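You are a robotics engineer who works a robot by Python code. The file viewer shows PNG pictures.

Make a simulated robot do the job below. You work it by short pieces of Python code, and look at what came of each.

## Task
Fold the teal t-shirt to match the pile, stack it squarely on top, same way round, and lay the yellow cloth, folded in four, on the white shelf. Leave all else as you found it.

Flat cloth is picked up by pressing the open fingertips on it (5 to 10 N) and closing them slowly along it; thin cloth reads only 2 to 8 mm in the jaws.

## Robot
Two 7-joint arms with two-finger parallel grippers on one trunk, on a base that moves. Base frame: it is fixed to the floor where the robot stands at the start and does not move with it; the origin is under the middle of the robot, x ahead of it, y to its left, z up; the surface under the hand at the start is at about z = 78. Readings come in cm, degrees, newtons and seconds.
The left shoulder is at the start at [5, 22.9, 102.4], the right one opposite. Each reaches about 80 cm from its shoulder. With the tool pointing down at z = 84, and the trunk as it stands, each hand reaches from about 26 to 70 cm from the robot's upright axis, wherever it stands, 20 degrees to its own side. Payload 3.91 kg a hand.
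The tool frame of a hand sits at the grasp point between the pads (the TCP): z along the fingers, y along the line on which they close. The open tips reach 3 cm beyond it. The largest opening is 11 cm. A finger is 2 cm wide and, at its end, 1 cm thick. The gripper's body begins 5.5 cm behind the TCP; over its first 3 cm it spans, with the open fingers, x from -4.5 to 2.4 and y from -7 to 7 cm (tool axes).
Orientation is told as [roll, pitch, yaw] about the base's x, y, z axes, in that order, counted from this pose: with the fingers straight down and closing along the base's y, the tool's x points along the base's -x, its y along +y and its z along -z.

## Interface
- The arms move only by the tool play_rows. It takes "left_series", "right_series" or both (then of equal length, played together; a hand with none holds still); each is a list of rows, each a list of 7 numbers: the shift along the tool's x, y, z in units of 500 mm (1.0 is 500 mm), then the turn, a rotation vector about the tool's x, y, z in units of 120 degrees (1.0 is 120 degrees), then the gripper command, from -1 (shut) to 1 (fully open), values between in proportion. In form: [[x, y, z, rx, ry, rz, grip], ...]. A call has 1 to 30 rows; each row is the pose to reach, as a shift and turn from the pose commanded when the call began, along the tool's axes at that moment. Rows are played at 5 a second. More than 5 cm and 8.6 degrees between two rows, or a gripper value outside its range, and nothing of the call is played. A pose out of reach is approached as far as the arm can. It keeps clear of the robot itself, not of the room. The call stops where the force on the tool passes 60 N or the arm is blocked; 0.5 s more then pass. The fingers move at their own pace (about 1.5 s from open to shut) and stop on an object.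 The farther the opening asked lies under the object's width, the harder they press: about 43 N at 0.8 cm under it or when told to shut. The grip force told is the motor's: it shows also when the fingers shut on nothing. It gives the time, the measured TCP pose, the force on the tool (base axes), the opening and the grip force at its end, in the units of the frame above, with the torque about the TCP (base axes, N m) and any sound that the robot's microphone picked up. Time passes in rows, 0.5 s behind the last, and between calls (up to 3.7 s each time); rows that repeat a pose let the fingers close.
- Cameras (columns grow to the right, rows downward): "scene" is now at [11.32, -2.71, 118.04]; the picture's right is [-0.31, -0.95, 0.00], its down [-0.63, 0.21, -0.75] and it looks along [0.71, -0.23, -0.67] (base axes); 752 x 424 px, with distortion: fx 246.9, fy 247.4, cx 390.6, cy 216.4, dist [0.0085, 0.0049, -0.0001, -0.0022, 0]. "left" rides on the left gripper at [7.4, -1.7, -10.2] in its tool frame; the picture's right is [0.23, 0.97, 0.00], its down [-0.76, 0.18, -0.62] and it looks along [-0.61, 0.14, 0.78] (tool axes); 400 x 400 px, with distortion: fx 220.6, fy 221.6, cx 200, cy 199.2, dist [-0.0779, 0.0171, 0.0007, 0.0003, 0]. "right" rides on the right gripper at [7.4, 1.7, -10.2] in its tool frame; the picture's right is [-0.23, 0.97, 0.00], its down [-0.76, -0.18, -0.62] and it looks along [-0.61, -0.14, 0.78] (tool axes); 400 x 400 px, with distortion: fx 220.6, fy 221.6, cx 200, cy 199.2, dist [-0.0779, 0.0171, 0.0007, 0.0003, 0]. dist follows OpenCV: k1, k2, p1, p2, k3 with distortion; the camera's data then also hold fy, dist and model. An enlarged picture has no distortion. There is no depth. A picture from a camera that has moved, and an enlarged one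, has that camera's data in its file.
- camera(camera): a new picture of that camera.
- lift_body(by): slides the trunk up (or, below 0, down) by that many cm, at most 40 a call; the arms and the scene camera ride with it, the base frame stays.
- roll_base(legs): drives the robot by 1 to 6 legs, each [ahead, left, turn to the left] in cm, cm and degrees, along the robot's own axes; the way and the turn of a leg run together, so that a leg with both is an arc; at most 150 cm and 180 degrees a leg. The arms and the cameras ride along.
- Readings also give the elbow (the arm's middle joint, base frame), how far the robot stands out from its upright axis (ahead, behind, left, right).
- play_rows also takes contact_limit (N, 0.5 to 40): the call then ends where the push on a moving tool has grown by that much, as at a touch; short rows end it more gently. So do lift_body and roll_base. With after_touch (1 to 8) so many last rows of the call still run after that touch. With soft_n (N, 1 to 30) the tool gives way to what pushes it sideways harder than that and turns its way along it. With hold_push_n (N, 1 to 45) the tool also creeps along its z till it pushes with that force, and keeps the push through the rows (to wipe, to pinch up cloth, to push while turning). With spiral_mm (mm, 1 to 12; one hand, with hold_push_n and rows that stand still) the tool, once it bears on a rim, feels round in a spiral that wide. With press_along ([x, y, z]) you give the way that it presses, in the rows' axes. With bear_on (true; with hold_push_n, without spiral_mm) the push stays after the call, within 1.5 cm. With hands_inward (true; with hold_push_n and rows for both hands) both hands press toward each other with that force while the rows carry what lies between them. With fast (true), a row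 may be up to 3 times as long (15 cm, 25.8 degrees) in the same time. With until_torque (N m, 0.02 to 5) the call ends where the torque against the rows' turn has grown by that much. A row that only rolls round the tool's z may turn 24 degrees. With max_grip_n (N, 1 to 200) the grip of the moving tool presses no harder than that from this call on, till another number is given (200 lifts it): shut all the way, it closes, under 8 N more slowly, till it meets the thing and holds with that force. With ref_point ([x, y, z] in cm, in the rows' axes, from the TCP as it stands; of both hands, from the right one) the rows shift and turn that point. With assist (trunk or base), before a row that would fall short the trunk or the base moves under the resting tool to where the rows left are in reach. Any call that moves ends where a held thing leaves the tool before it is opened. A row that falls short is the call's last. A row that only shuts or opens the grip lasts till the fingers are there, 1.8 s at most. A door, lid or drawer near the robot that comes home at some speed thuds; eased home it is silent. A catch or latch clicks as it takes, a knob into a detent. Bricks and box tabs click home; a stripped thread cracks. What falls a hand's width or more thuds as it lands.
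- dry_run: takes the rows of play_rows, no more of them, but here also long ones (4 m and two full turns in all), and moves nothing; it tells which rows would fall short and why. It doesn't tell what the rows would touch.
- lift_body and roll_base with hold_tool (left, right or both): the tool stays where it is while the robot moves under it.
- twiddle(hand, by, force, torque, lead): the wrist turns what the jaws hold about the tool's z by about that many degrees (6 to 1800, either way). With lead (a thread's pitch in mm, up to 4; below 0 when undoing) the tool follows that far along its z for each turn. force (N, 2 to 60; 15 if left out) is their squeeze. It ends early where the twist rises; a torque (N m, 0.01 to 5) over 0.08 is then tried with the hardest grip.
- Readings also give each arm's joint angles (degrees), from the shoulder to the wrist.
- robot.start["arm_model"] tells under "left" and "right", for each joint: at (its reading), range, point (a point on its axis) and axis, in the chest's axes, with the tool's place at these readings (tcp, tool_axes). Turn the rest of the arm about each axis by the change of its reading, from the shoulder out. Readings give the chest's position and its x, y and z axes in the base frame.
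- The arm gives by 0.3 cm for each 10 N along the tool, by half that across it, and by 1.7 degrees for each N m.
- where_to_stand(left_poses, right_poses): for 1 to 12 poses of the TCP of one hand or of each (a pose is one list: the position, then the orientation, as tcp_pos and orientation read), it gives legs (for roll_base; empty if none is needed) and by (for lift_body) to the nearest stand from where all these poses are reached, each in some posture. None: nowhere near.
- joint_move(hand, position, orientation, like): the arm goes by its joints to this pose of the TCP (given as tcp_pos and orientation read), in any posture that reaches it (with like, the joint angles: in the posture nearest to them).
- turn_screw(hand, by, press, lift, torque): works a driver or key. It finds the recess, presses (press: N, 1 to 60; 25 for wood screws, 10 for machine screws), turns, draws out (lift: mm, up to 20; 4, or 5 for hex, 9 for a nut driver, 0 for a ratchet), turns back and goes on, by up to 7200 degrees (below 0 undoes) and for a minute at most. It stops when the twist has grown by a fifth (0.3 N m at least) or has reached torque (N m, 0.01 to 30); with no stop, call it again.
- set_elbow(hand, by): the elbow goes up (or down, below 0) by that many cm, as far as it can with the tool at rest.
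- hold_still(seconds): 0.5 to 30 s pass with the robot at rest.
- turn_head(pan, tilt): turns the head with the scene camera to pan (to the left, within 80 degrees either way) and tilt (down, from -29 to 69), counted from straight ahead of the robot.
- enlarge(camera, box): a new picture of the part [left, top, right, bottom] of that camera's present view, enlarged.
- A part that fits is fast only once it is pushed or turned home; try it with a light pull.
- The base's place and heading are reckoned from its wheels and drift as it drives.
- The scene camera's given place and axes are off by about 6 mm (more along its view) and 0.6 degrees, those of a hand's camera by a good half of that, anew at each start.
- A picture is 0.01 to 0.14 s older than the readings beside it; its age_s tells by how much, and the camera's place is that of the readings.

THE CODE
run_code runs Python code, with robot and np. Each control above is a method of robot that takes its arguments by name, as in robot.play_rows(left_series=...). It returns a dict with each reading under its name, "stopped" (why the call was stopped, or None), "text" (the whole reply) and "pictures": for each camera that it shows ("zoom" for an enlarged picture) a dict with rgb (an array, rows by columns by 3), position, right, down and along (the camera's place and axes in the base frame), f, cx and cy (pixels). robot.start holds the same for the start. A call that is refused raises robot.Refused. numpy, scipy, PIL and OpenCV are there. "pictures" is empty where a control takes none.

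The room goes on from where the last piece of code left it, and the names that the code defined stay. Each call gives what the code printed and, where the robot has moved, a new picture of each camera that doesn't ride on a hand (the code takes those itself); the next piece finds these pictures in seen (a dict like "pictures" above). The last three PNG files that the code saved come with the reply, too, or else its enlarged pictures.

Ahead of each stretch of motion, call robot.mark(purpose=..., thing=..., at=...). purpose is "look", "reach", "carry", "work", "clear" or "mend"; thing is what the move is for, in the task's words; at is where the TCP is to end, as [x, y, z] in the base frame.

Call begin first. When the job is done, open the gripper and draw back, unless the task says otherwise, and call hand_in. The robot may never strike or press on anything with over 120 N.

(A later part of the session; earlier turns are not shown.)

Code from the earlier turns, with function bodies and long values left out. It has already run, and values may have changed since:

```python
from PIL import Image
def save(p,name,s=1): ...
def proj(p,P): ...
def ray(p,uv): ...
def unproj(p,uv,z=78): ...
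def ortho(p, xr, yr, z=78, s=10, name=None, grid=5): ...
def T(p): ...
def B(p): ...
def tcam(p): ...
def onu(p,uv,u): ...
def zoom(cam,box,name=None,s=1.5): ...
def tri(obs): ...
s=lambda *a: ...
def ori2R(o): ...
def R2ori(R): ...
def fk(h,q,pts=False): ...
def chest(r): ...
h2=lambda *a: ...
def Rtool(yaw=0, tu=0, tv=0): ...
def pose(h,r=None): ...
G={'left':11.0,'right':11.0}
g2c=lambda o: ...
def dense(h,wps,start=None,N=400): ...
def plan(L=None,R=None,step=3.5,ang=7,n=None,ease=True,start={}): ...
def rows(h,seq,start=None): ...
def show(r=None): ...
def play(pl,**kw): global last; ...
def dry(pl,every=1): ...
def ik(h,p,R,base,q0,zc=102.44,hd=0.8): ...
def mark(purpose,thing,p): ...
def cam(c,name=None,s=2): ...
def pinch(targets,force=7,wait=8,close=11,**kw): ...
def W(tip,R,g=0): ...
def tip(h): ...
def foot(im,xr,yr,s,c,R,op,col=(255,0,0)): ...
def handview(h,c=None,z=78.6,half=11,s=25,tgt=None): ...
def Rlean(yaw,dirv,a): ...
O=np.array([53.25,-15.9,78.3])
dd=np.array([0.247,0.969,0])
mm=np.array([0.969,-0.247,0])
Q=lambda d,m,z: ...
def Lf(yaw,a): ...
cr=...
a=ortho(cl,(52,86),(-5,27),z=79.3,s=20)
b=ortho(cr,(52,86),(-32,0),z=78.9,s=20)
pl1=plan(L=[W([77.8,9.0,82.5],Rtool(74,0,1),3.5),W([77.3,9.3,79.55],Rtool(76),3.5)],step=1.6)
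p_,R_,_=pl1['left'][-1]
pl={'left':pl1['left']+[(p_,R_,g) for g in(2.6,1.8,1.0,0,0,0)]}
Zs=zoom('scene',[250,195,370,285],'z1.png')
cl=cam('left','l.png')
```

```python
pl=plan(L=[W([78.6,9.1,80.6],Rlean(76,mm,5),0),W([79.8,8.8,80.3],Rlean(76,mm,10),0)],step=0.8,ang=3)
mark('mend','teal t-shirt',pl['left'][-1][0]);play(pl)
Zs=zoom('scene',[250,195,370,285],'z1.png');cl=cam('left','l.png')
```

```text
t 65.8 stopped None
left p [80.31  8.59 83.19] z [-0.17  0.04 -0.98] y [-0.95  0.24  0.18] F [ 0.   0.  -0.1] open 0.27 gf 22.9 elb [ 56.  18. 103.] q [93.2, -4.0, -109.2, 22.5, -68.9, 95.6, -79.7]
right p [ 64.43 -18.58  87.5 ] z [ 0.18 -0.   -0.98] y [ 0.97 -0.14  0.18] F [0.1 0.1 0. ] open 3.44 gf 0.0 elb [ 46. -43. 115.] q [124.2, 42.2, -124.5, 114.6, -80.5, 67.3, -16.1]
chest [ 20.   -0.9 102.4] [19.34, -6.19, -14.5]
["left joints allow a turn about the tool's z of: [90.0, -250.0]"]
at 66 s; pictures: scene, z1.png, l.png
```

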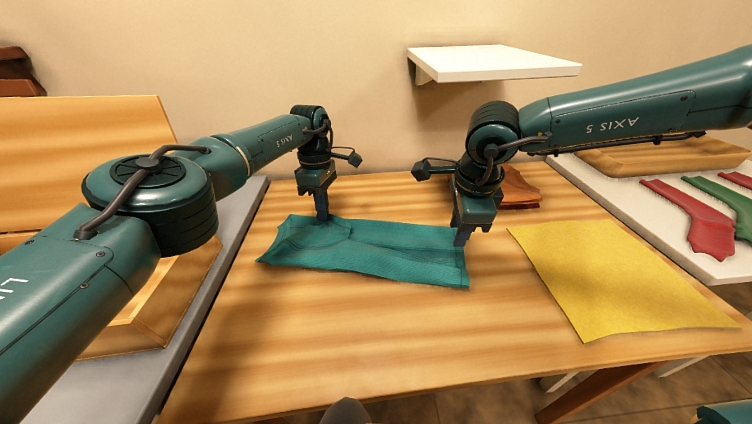

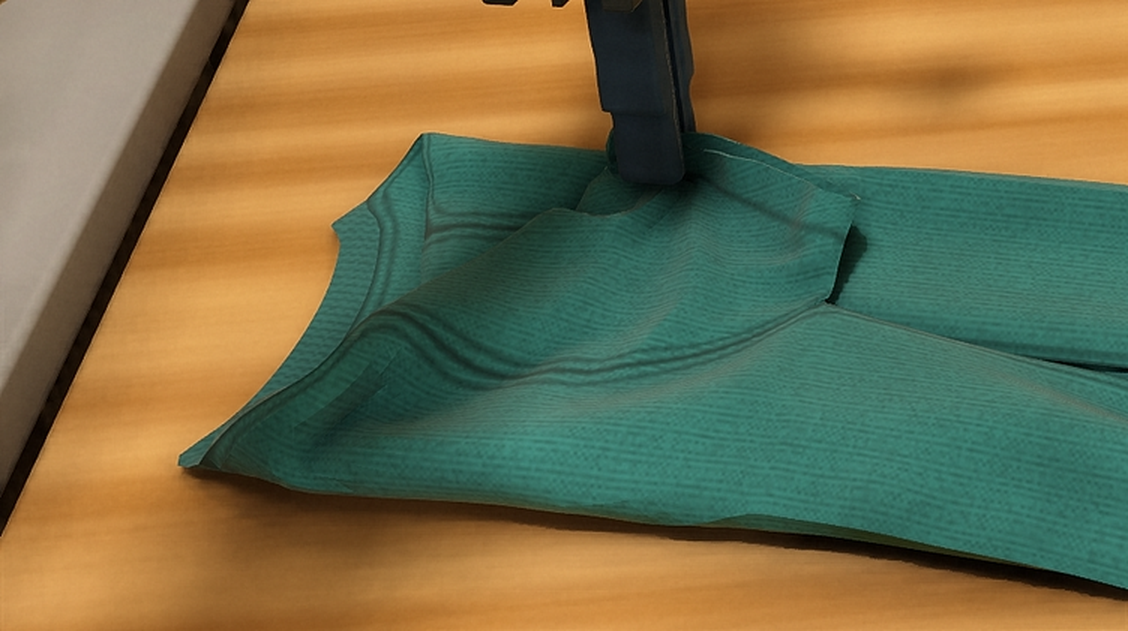

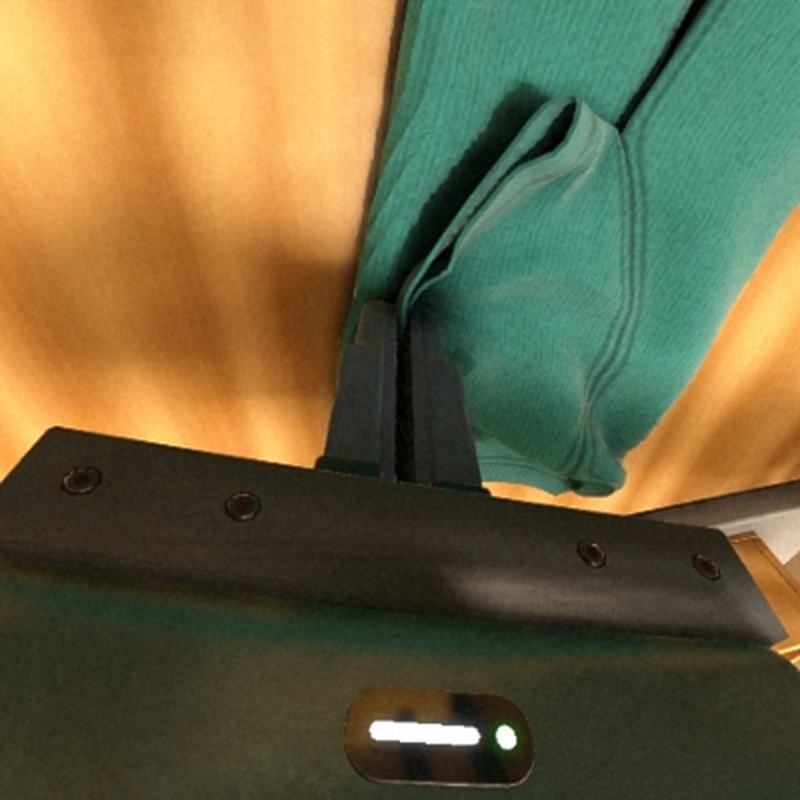

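```python
Zs=zoom('scene',[245,195,485,305])
def lortho(p,O_,ex,ey,xr,yr,z,s=22,name=None,grid=5):
    A=np.array([ex,ey,[0,0,1.]]);q=dict(p)
    q['position']=A@(p['position']-np.array([O_[0],O_[1],0]))
    for k in('right','down','along'): q[k]=A@p[k]
    return ortho(q,xr,yr,z=z,s=s,name=name,grid=grid)
Os=O-[0.7,0.8,0]
lortho(Zs,Os,mm,dd,(-3,25),(-6,46),78.9,s=24,name='o.png');
a=lortho(cl,O,mm,dd,(-3,25),(15,46),78.9,s=24,name='o2.png');
```

```text
at 66 s; pictures: o.png, o2.png
```

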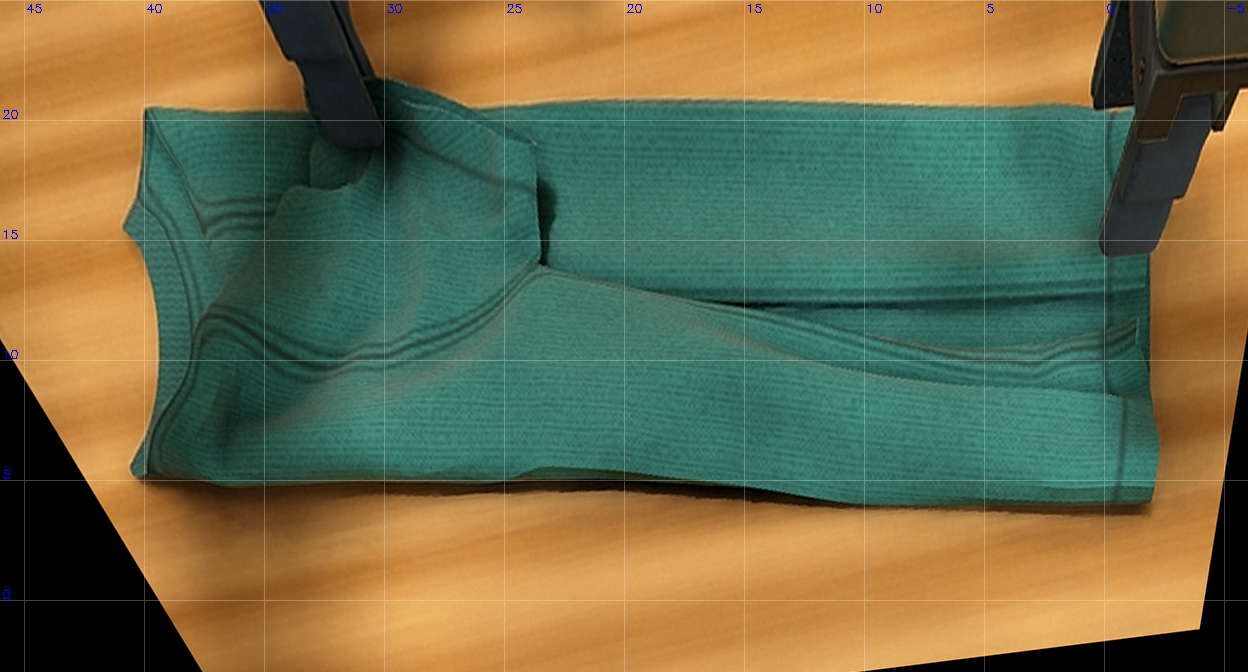

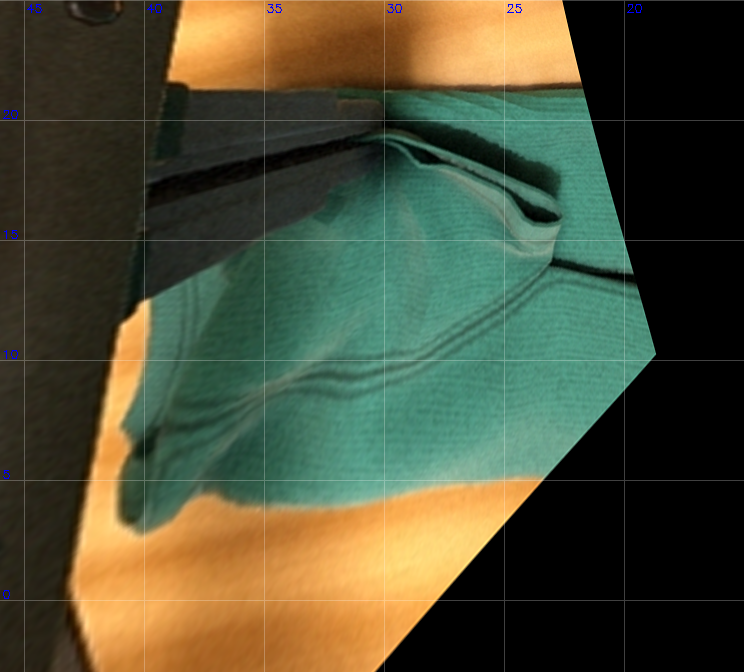

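```python
pl1=plan(L=[W(Q(31,16.5,6),Lf(76,8)),W(Q(31.5,9,10),Lf(76,4)),W(Q(31.8,3.8,10.3),Lf(76,0))],step=2)
mark('mend','teal t-shirt',pl1['left'][-1][0]);play(pl1)
Zs=zoom('scene',[245,160,485,305],'z1.png');cl=cam('left','l.png')
lortho(Zs,Os,mm,dd,(-3,25),(-6,46),78.6,s=24,name='o.png');
```

```text
t 68.9 stopped None
left p [64.7  14.   91.66] z [ 0. -0. -1.] y [-0.97  0.24 -0.  ] F [-0.   0.1  0. ] open 0.27 gf 22.8 elb [ 48.  39. 113.] q [114.5, 36.4, -106.8, 101.7, -71.2, 84.6, -43.3]
right p [ 64.42 -18.59  87.5 ] z [ 0.18 -0.   -0.98] y [ 0.97 -0.14  0.18] F [ 0.2 -0.1 -0.1] open 3.44 gf 0.1 elb [ 46. -43. 115.] q [124.1, 42.2, -124.5, 114.6, -80.7, 67.2, -16.1]
chest [ 20.   -0.9 102.5] [19.35, -6.19, -14.5]
["left joints allow a turn about the tool's z of: [130.0, -230.0]"]
at 69 s; pictures: scene, z1.png, l.png, o.png
```

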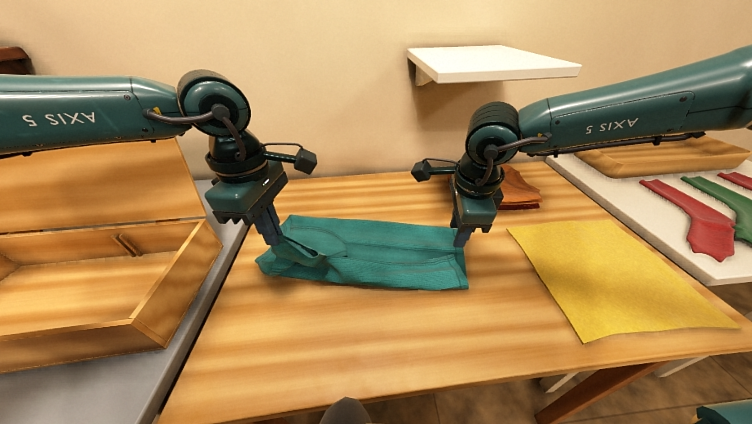

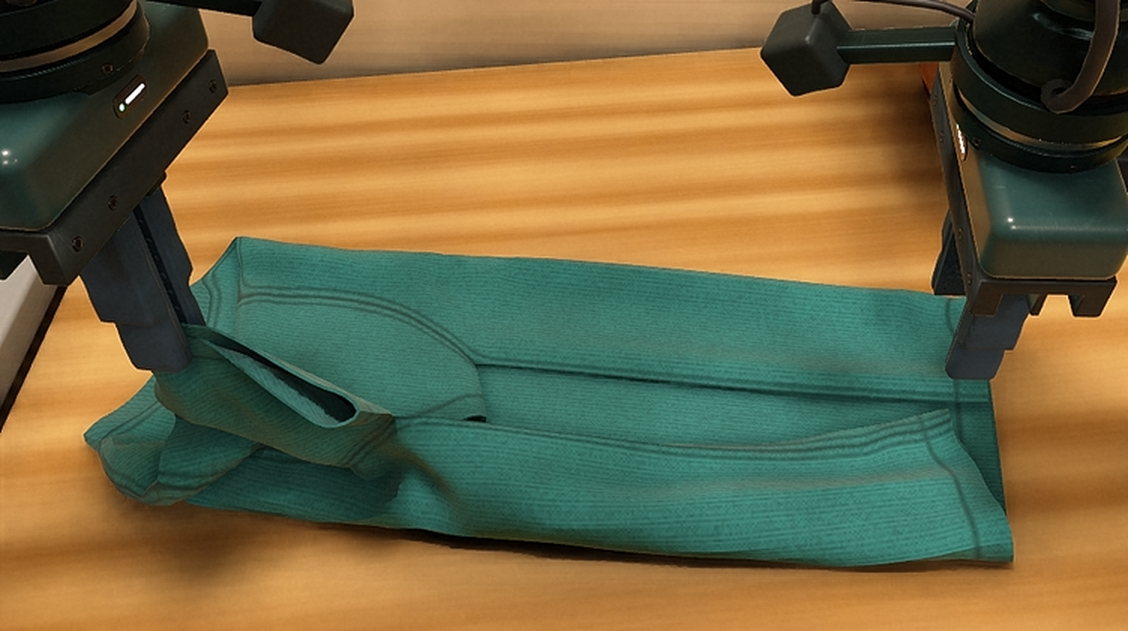

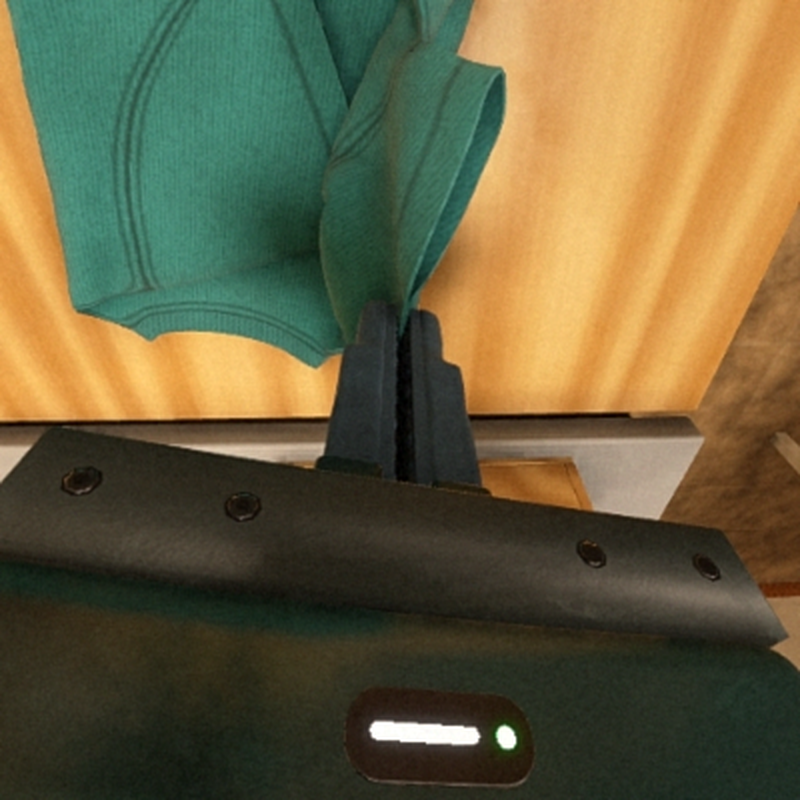

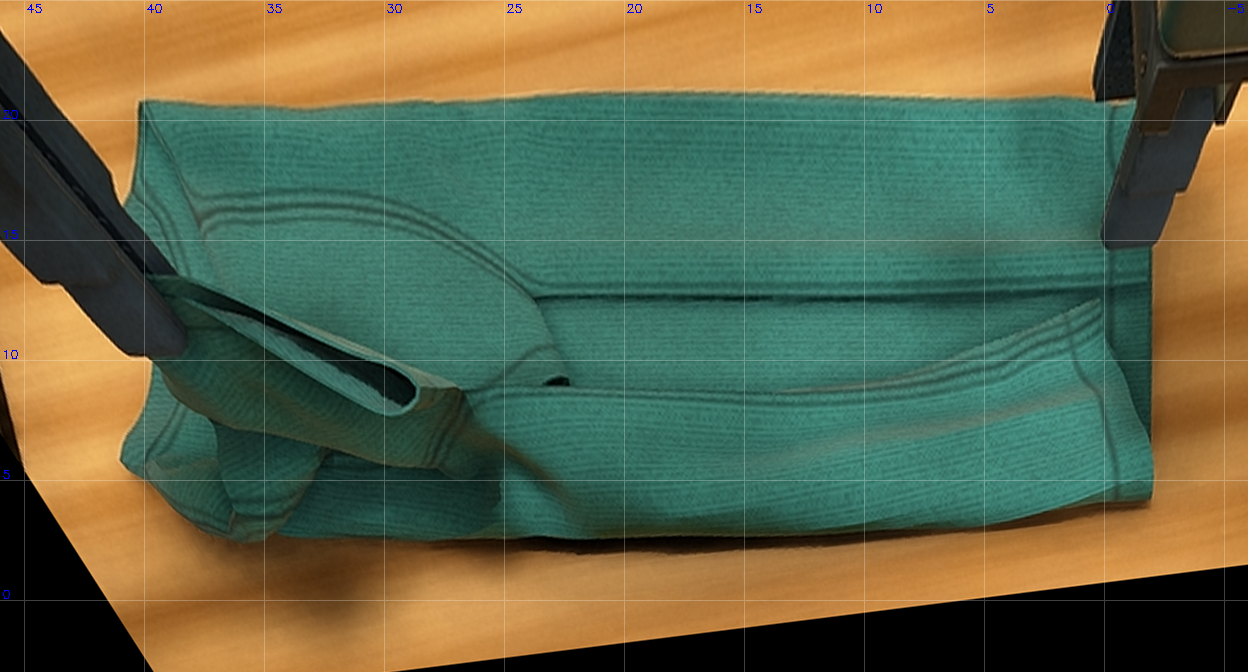

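```python
pl1=plan(L=[W(Q(31,3,13.2),Rlean(74,-dd,24))],step=1.2,ang=5)
mark('mend','teal t-shirt',pl1['left'][-1][0]);play(pl1)
Zs=zoom('scene',[235,160,415,305],'z1.png');cl=cam('left','l.png')
```

```text
t 71.6 stopped None
left p [63.5  12.22 94.21] z [ 0.1   0.39 -0.91] y [-0.96  0.27  0.02] F [0.3 0.1 0. ] open 0.27 gf 23.3 elb [ 50.  32. 117.] q [122.0, 21.1, -111.6, 101.0, -74.9, 97.0, -35.0]
right p [ 64.42 -18.6   87.49] z [ 0.18 -0.   -0.98] y [ 0.97 -0.14  0.18] F [ 0.   0.  -0.1] open 3.44 gf 0.1 elb [ 46. -43. 115.] q [124.2, 42.2, -124.5, 114.6, -80.5, 67.3, -16.1]
chest [ 20.   -1.  102.4] [19.35, -6.19, -14.5]
["left joints allow a turn about the tool's z of: [140.0, -220.0]"]
at 72 s; pictures: scene, z1.png, l.png
```

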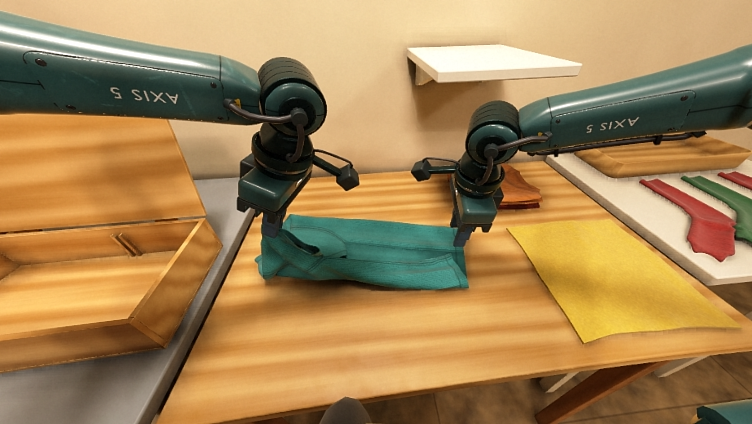

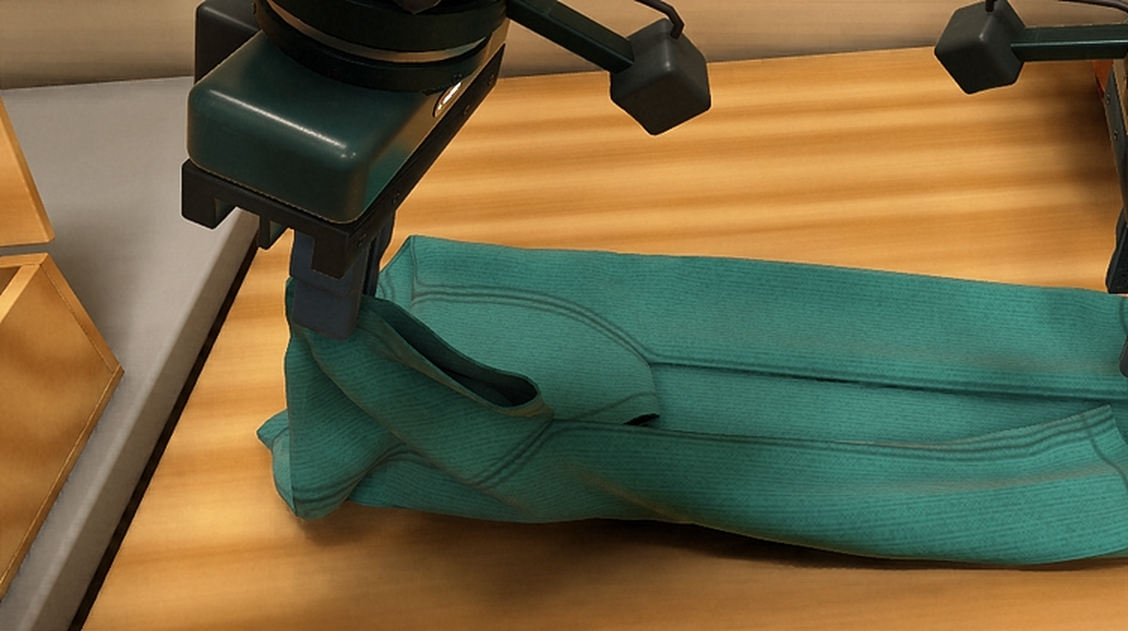

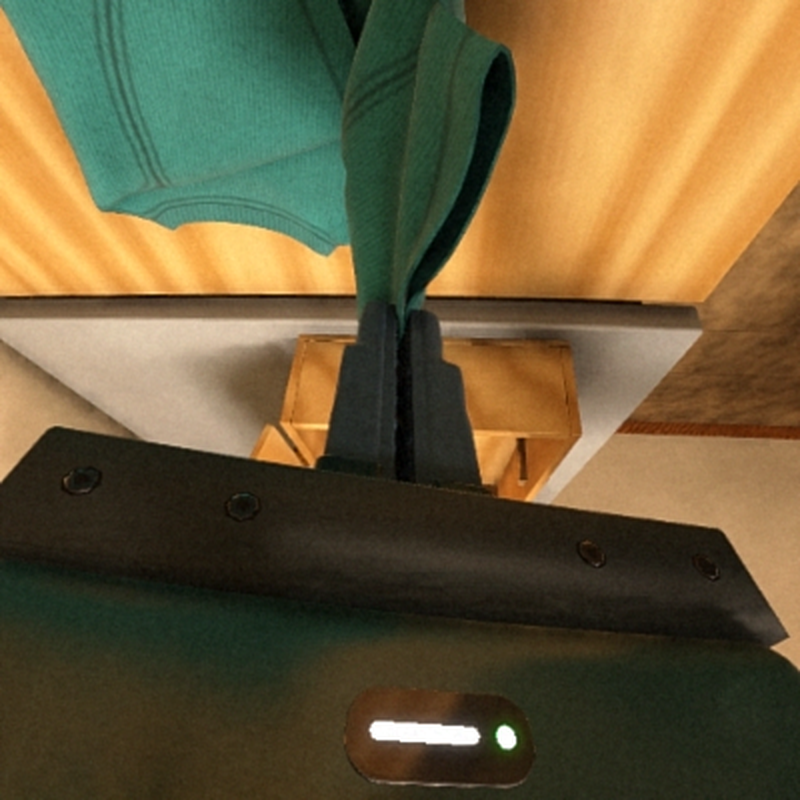

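```python
pl1=plan(L=[W(Q(31,6.5,10.6),Rlean(68,-0.8*dd+0.6*mm,24)),W(Q(31,10.8,7),Rlean(57,-0.55*dd+0.83*mm,27)),W(Q(31,13.0,3.8),Lf(50,30)),W(Q(31,13.6,2.0),Lf(48,32))],step=1.6,ang=5)
d=robot.dry_run(left_series=rows('left',pl1['left']));print(d['text'])
mark('mend','teal t-shirt',pl1['left'][-1][0]);play(pl1)
Zs=zoom('scene',[245,180,485,305],'z1.png');cl=cam('left','l.png')
lortho(Zs,Os,mm,dd,(-3,25),(-6,46),78.9,s=24,name='o.png');
```

```text
every row is in reach
t 74.8 stopped None
left p [75.22  9.66 82.87] z [-0.39  0.36 -0.85] y [-0.63  0.57  0.53] F [0.5 0.1 0.2] open 0.27 gf 22.6 elb [ 54.  12. 101.] q [88.1, -16.2, -116.1, 6.5, -77.1, 115.0, -113.2]
right p [ 64.43 -18.59  87.49] z [ 0.18 -0.   -0.98] y [ 0.97 -0.14  0.18] F [-0.1  0.1 -0.2] open 3.44 gf 0.0 elb [ 46. -43. 115.] q [124.2, 42.2, -124.5, 114.6, -80.6, 67.3, -16.1]
chest [ 20.   -0.9 102.4] [19.35, -6.18, -14.5]
["left joints allow a turn about the tool's z of: [60.0, -280.0]"]
at 75 s; pictures: scene, z1.png, l.png, o.png
```

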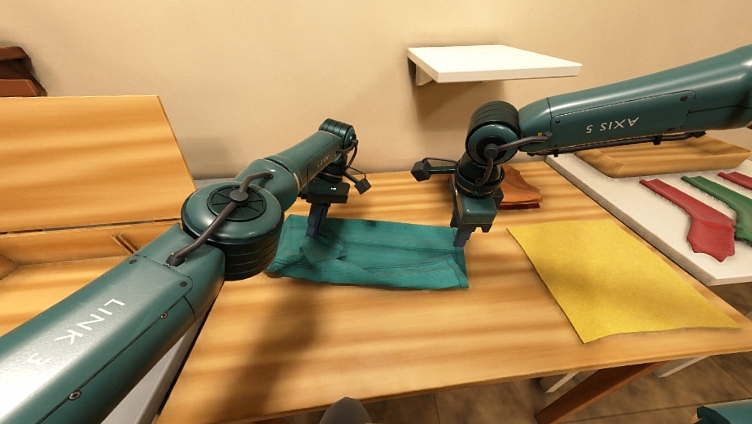

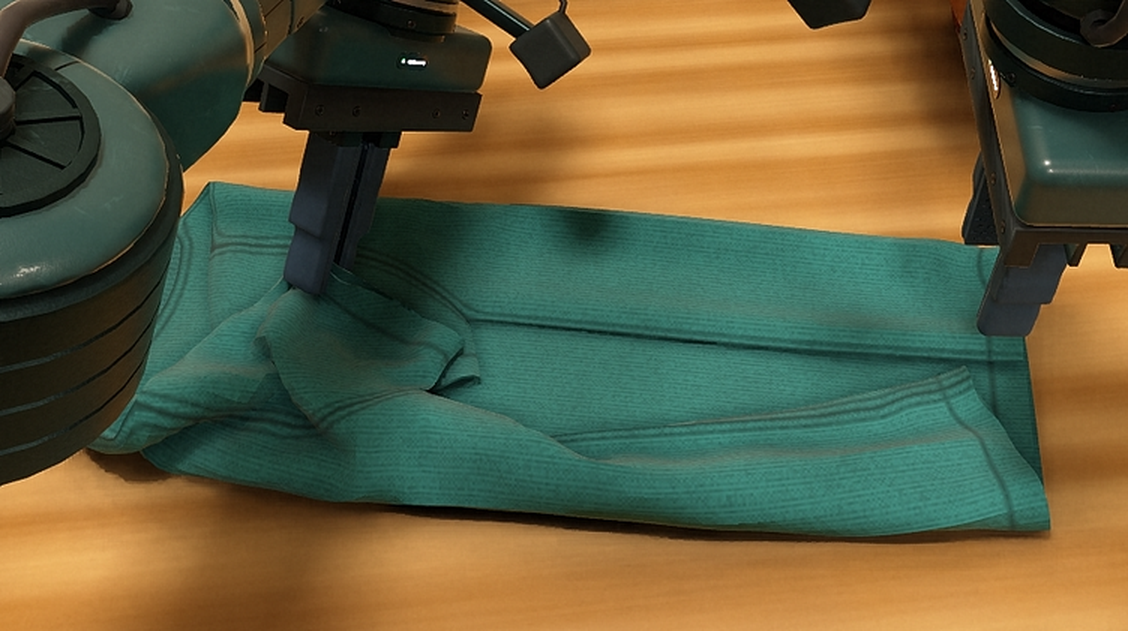

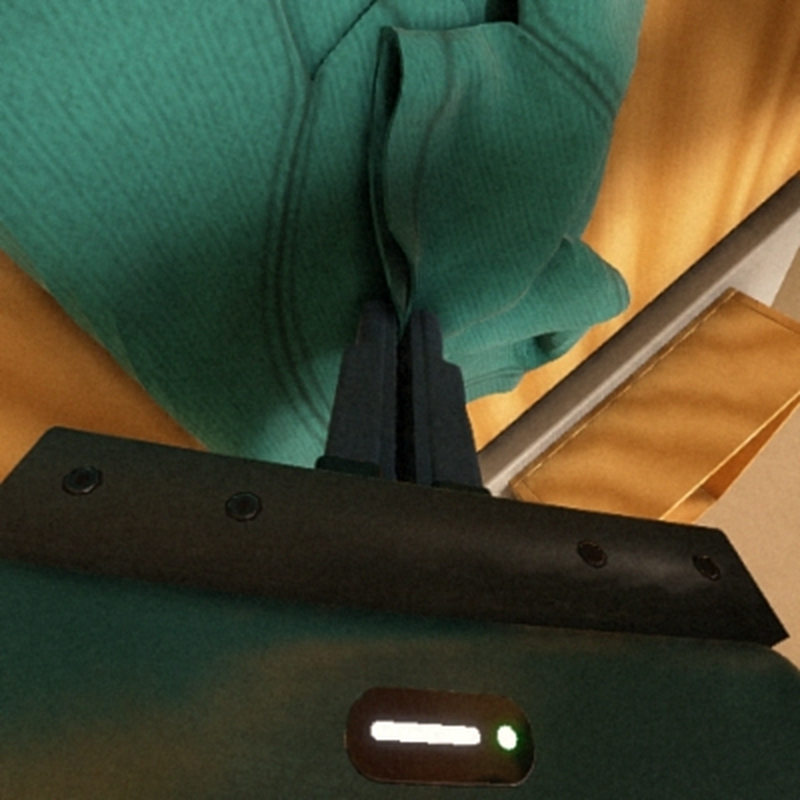

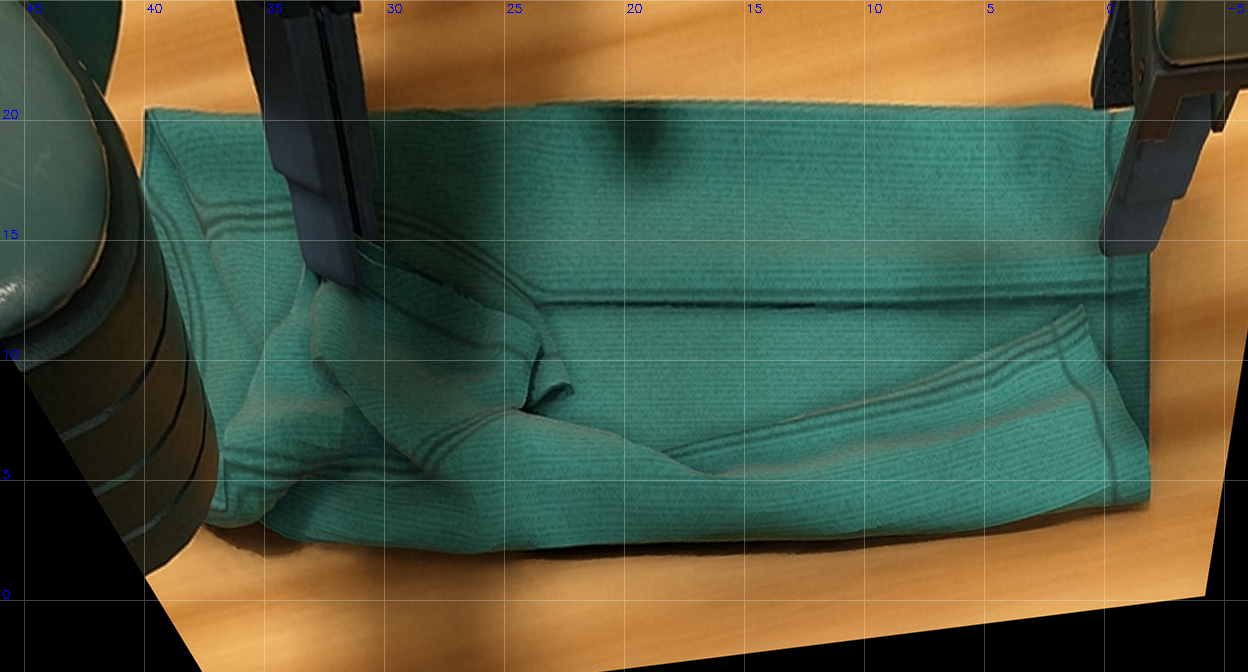

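```python
pl1=plan(L=[W(Q(30.6,15.0,3.2),Lf(48,22)),W(Q(30.3,16.0,2.4),Lf(48,19))],step=0.8,ang=4)
mark('mend','teal t-shirt',pl1['left'][-1][0]);play(pl1)
Zs=zoom('scene',[245,180,485,305],'z1.png');cl=cam('left','l.png')
lortho(Zs,Os,mm,dd,(-3,25),(-6,46),78.9,s=24,name='o.png');
```

```text
t 76.5 stopped None
left p [77.07  8.94 83.51] z [-0.25  0.21 -0.94] y [-0.7   0.63  0.33] F [0.1 0.2 0. ] open 0.27 gf 23.0 elb [ 55.  19. 105.] q [95.6, -2.6, -112.9, 33.1, -70.3, 101.3, -99.8]
right p [ 64.42 -18.6   87.49] z [ 0.18 -0.   -0.98] y [ 0.97 -0.14  0.18] F [-0.3  0.1  0.1] open 3.44 gf 0.1 elb [ 46. -43. 115.] q [124.6, 42.0, -125.0, 114.6, -80.3, 66.9, -16.2]
chest [ 20.   -1.  102.4] [19.35, -6.19, -14.5]
["left joints allow a turn about the tool's z of: [70.0, -270.0]"]
at 77 s; pictures: scene, z1.png, l.png, o.png
```

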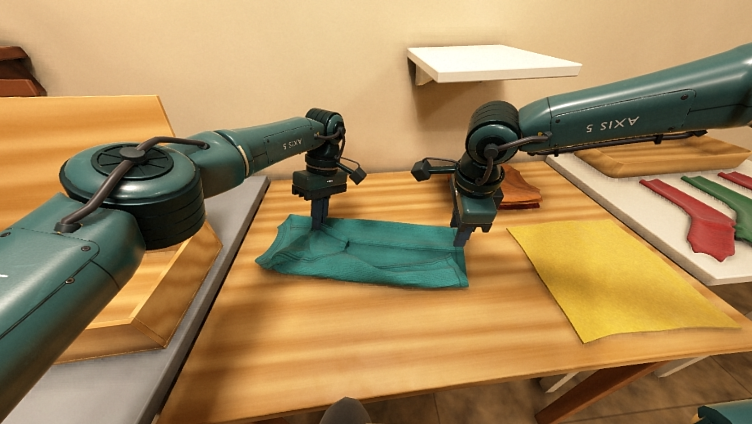

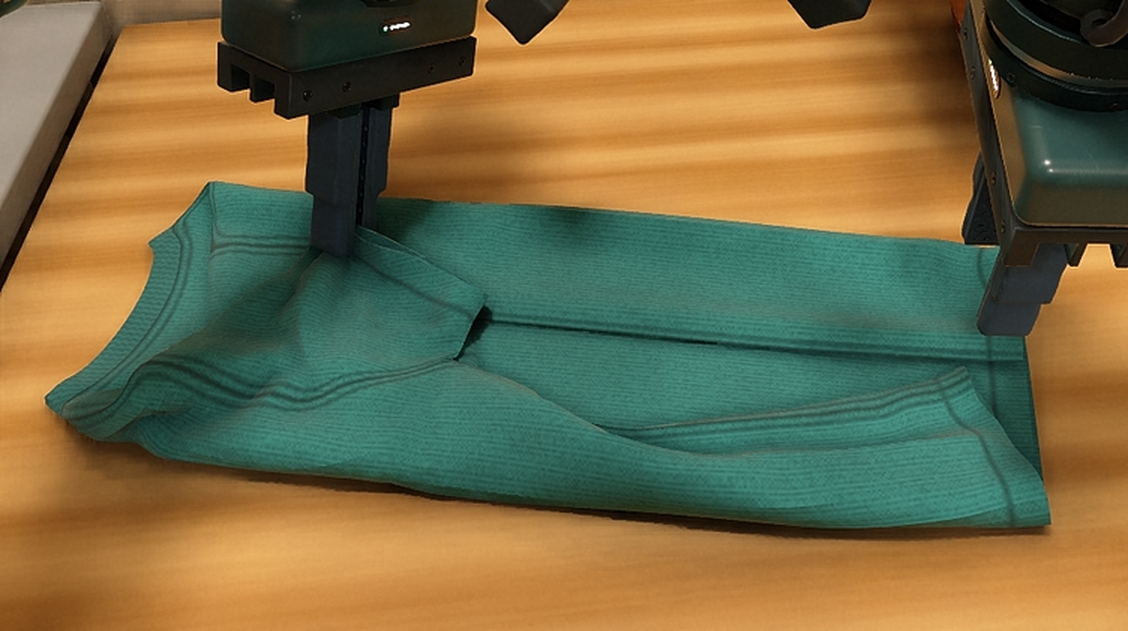

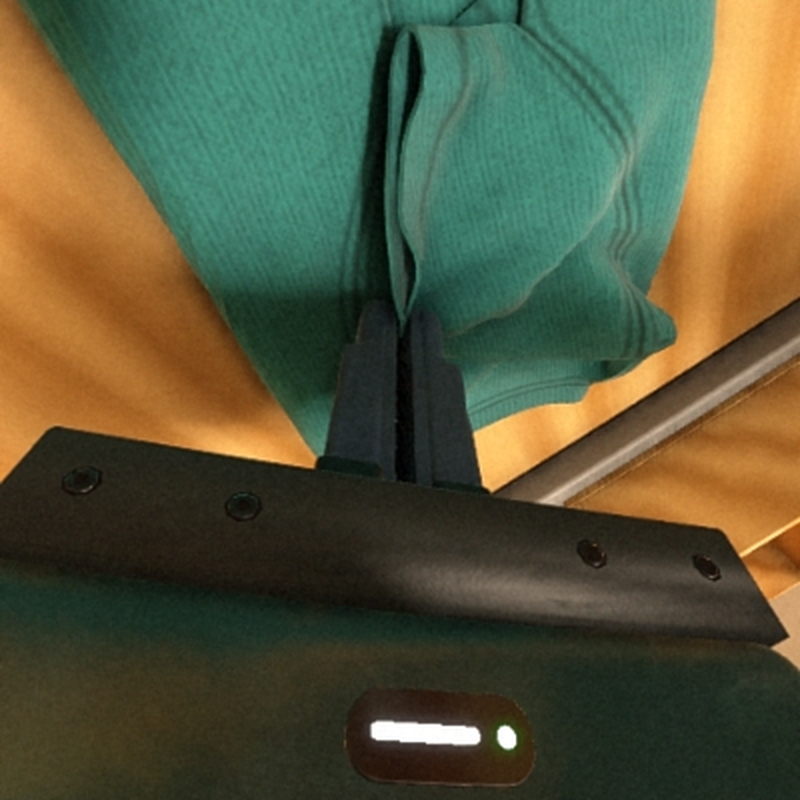

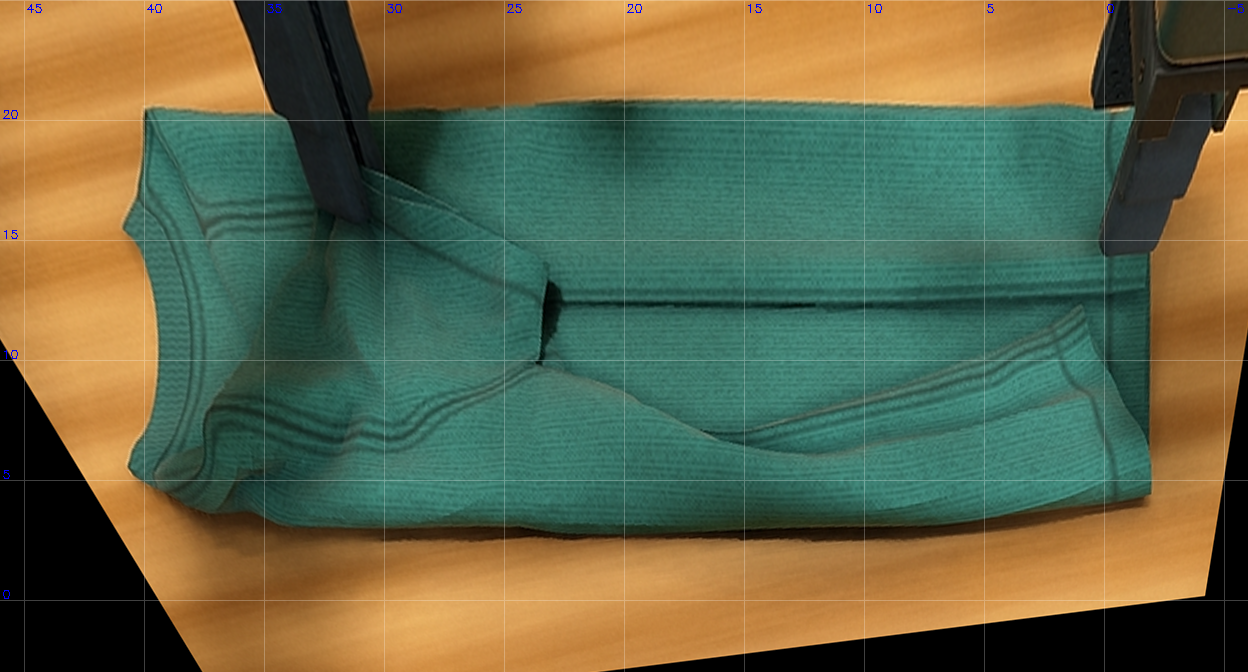

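```python
Zs=zoom('scene',[250,225,330,285],'z1.png')
Zl=zoom('left',[230,100,360,230],'z2.png',2)
```

```text
at 77 s; pictures: z1.png, z2.png
```

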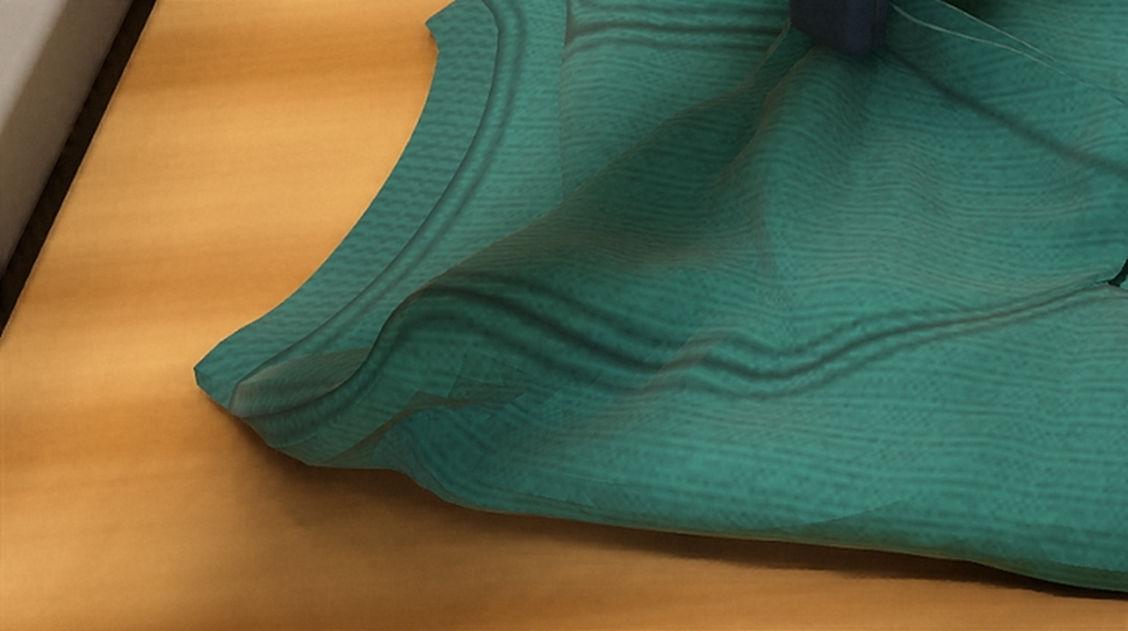

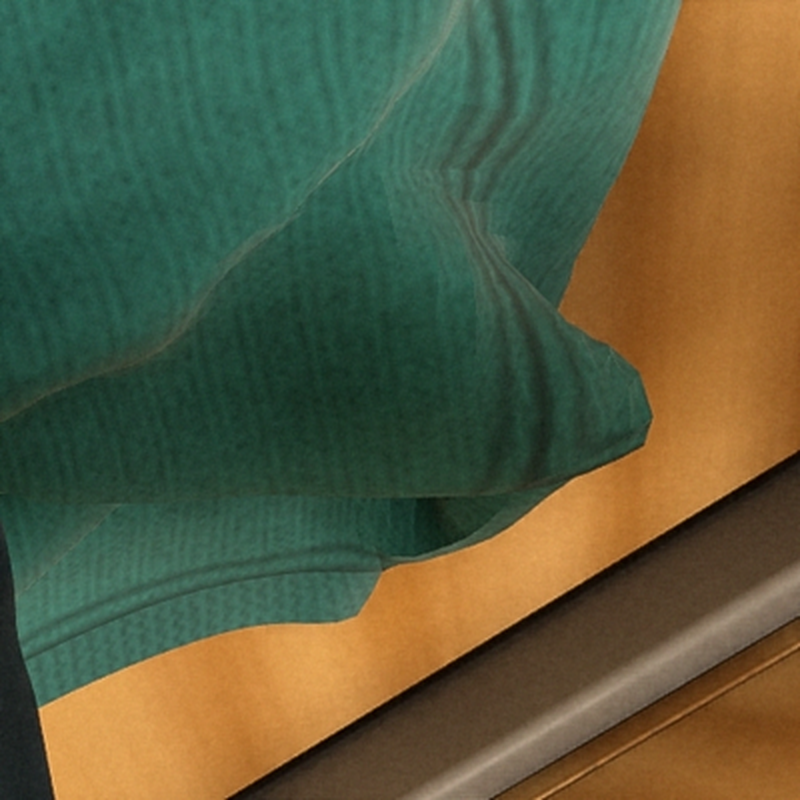

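```python
def loc(p): p=np.array(p)-O;return np.array([p@dd,p@mm,p[2]]).round(1)
def shift(p,dv): q=dict(p);q['position']=p['position']+np.array(dv);return q
Zs_=shift(Zs,[0.9,0.7,0])
for nm,a,b in(('seam end',s(425,292),h2(535,485)),('outer',s(335,405),h2(650,420)),('neck',s(197,372),h2(350,618)),('seam dip',s(660,378),h2(460,180))):
    X,e=tri([(Zs_,a),(Zl,b)]);print(nm,X,loc(X),e)
```

```text
seam end [68.12 17.01 81.52] [35.6  6.3  3.2] [0.29, 0.29]
outer [65.81 18.12 81.05] [36.1  3.8  2.8] [0.14, 0.14]
neck [69.89 22.8  78.11] [41.6  6.6 -0.2] [0.39, 0.39]
seam dip [67.29 13.09 79.31] [31.6  6.4  1. ] [0.23, 0.23]
at 77 s; pictures: none, as the robot has not moved
```

```python
pl1=plan(L=[W(Q(30,17,2.5),Lf(50,12),2.5),W(Q(29.8,17.6,5.2),Lf(56,6),2.5)],n=6,ease=False)
st={'left':pl1['left'][-1][:2]};G0=dict(G);G.update(left=2.5)
pl2=plan(L=[W(Q(30.5,11,6),Rtool(68),1.8),W(Q(31.3,5.4,4),Rlean(76,dd,8),1.4),W(Q(32.3,5,1.8),Rlean(76,dd,10),1.4),W(Q(35.5,4.8,1.5),Rlean(76,dd,9),1.4),W(Q(38.3,4.6,1.2),Rlean(76,dd,3),1.4)],step=1.8,start=st)
G.update(G0)
mark('mend','teal t-shirt',pl2['left'][-1][0]);play({'left':pl1['left']+pl2['left']})
Zs=zoom('scene',[235,190,395,305],'z1.png');cl=cam('left','l.png')
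```

```text
t 80.9 stopped None
left p [67.15 20.24 82.46] z [-0.01 -0.05 -1.  ] y [-0.97  0.24 -0.  ] F [ 0.1 -0.7  0.2] open 1.38 gf 0.0 elb [ 47.  42. 108.] q [106.3, 43.9, -113.8, 98.9, -77.7, 74.3, -54.2]
right p [ 64.42 -18.59  87.5 ] z [ 0.18 -0.   -0.98] y [ 0.97 -0.14  0.18] F [-0.4 -0.   0.2] open 3.44 gf 0.1 elb [ 46. -43. 115.] q [124.6, 42.0, -125.0, 114.6, -80.3, 66.9, -16.2]
chest [ 20.   -0.9 102.4] [19.35, -6.19, -14.5]
["left joints allow a turn about the tool's z of: [120.0, -230.0]"]
at 81 s; pictures: scene, z1.png, l.png
```

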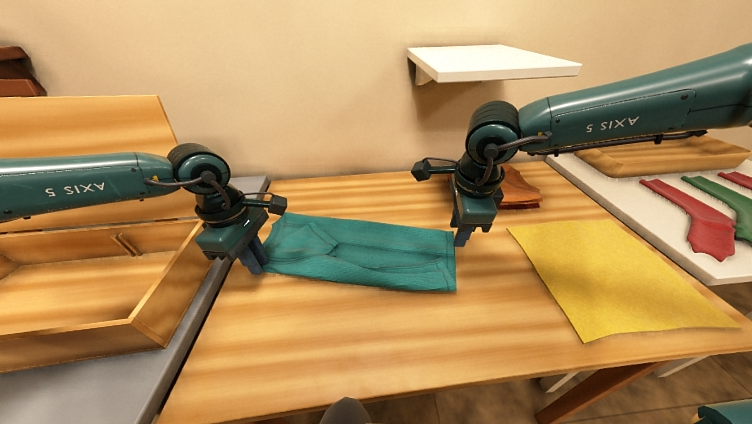

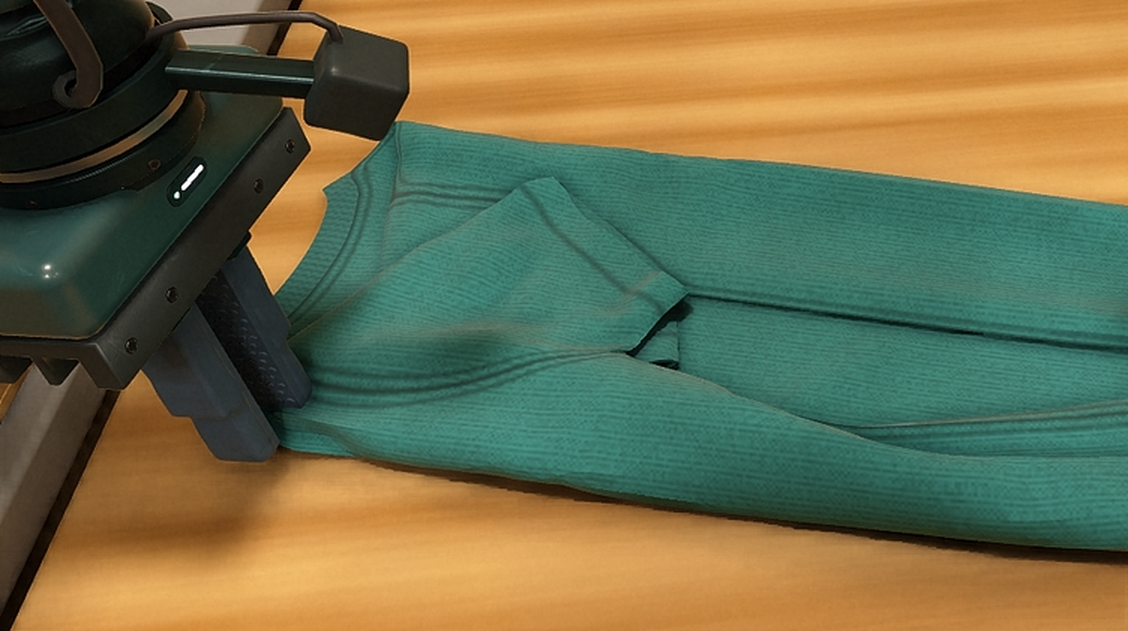

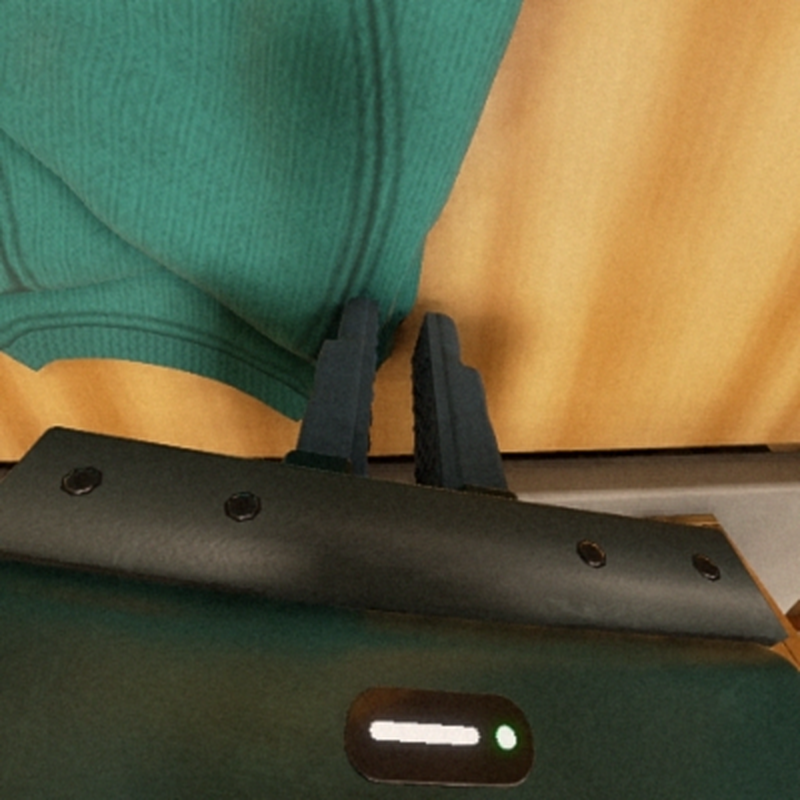

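```python
p_,R_=pose('left')
play({'left':[(p_,R_,1.4)]*6},hold_push_n=5)
t_=tip('left')
pl=plan(L=[W(t_+[0,0,3],R_,2),W([69,12,87],Rtool(100),3.5)],step=2.5)
mark('reach','teal t-shirt',[70,-16,83]);play(pl)
Zs=zoom('scene',[235,185,475,305],'z1.png');cl=cam('left','l.png')
lortho(Zs,Os,mm,dd,(-3,25),(-6,46),78.9,s=24,name='o.png');
```

```text
t 82.4 stopped None
left p [67.22 20.14 81.9 ] z [-0.01 -0.05 -1.  ] y [-0.97  0.24 -0.01] F [-0.5  0.1  3.5] open 1.36 gf 0.1 elb [ 47.  42. 108.] q [105.6, 43.7, -114.0, 98.8, -78.3, 73.6, -53.9]
right p [ 64.4  -18.61  87.5 ] z [ 0.18 -0.   -0.98] y [ 0.97 -0.14  0.18] F [-0.3  0.   0.1] open 3.44 gf 0.0 elb [ 46. -43. 115.] q [124.6, 42.0, -125.0, 114.6, -80.3, 66.9, -16.2]
chest [ 20.   -1.  102.4] [19.34, -6.19, -14.5]
["left joints allow a turn about the tool's z of: [120.0, -230.0]"]
t 84.4 stopped None
left p [68.95 11.93 89.73] z [-0.  0. -1.] y [-0.98 -0.18  0.  ] F [ 0.1  0.1 -0.1] open 3.46 gf 0.0 elb [ 51.  35. 113.] q [112.7, 28.4, -110.6, 90.2, -69.9, 81.2, -24.0]
right p [ 64.42 -18.59  87.49] z [ 0.18 -0.   -0.98] y [ 0.97 -0.14  0.18] F [-0.3  0.   0.2] open 3.44 gf 0.0 elb [ 46. -43. 115.] q [124.6, 42.0, -125.0, 114.6, -80.3, 66.9, -16.2]
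chest [ 20.   -1.  102.4] [19.35, -6.19, -14.5]
["left joints allow a turn about the tool's z of: [150.0, -210.0]"]
at 84 s; pictures: scene, z1.png, l.png, o.png
```

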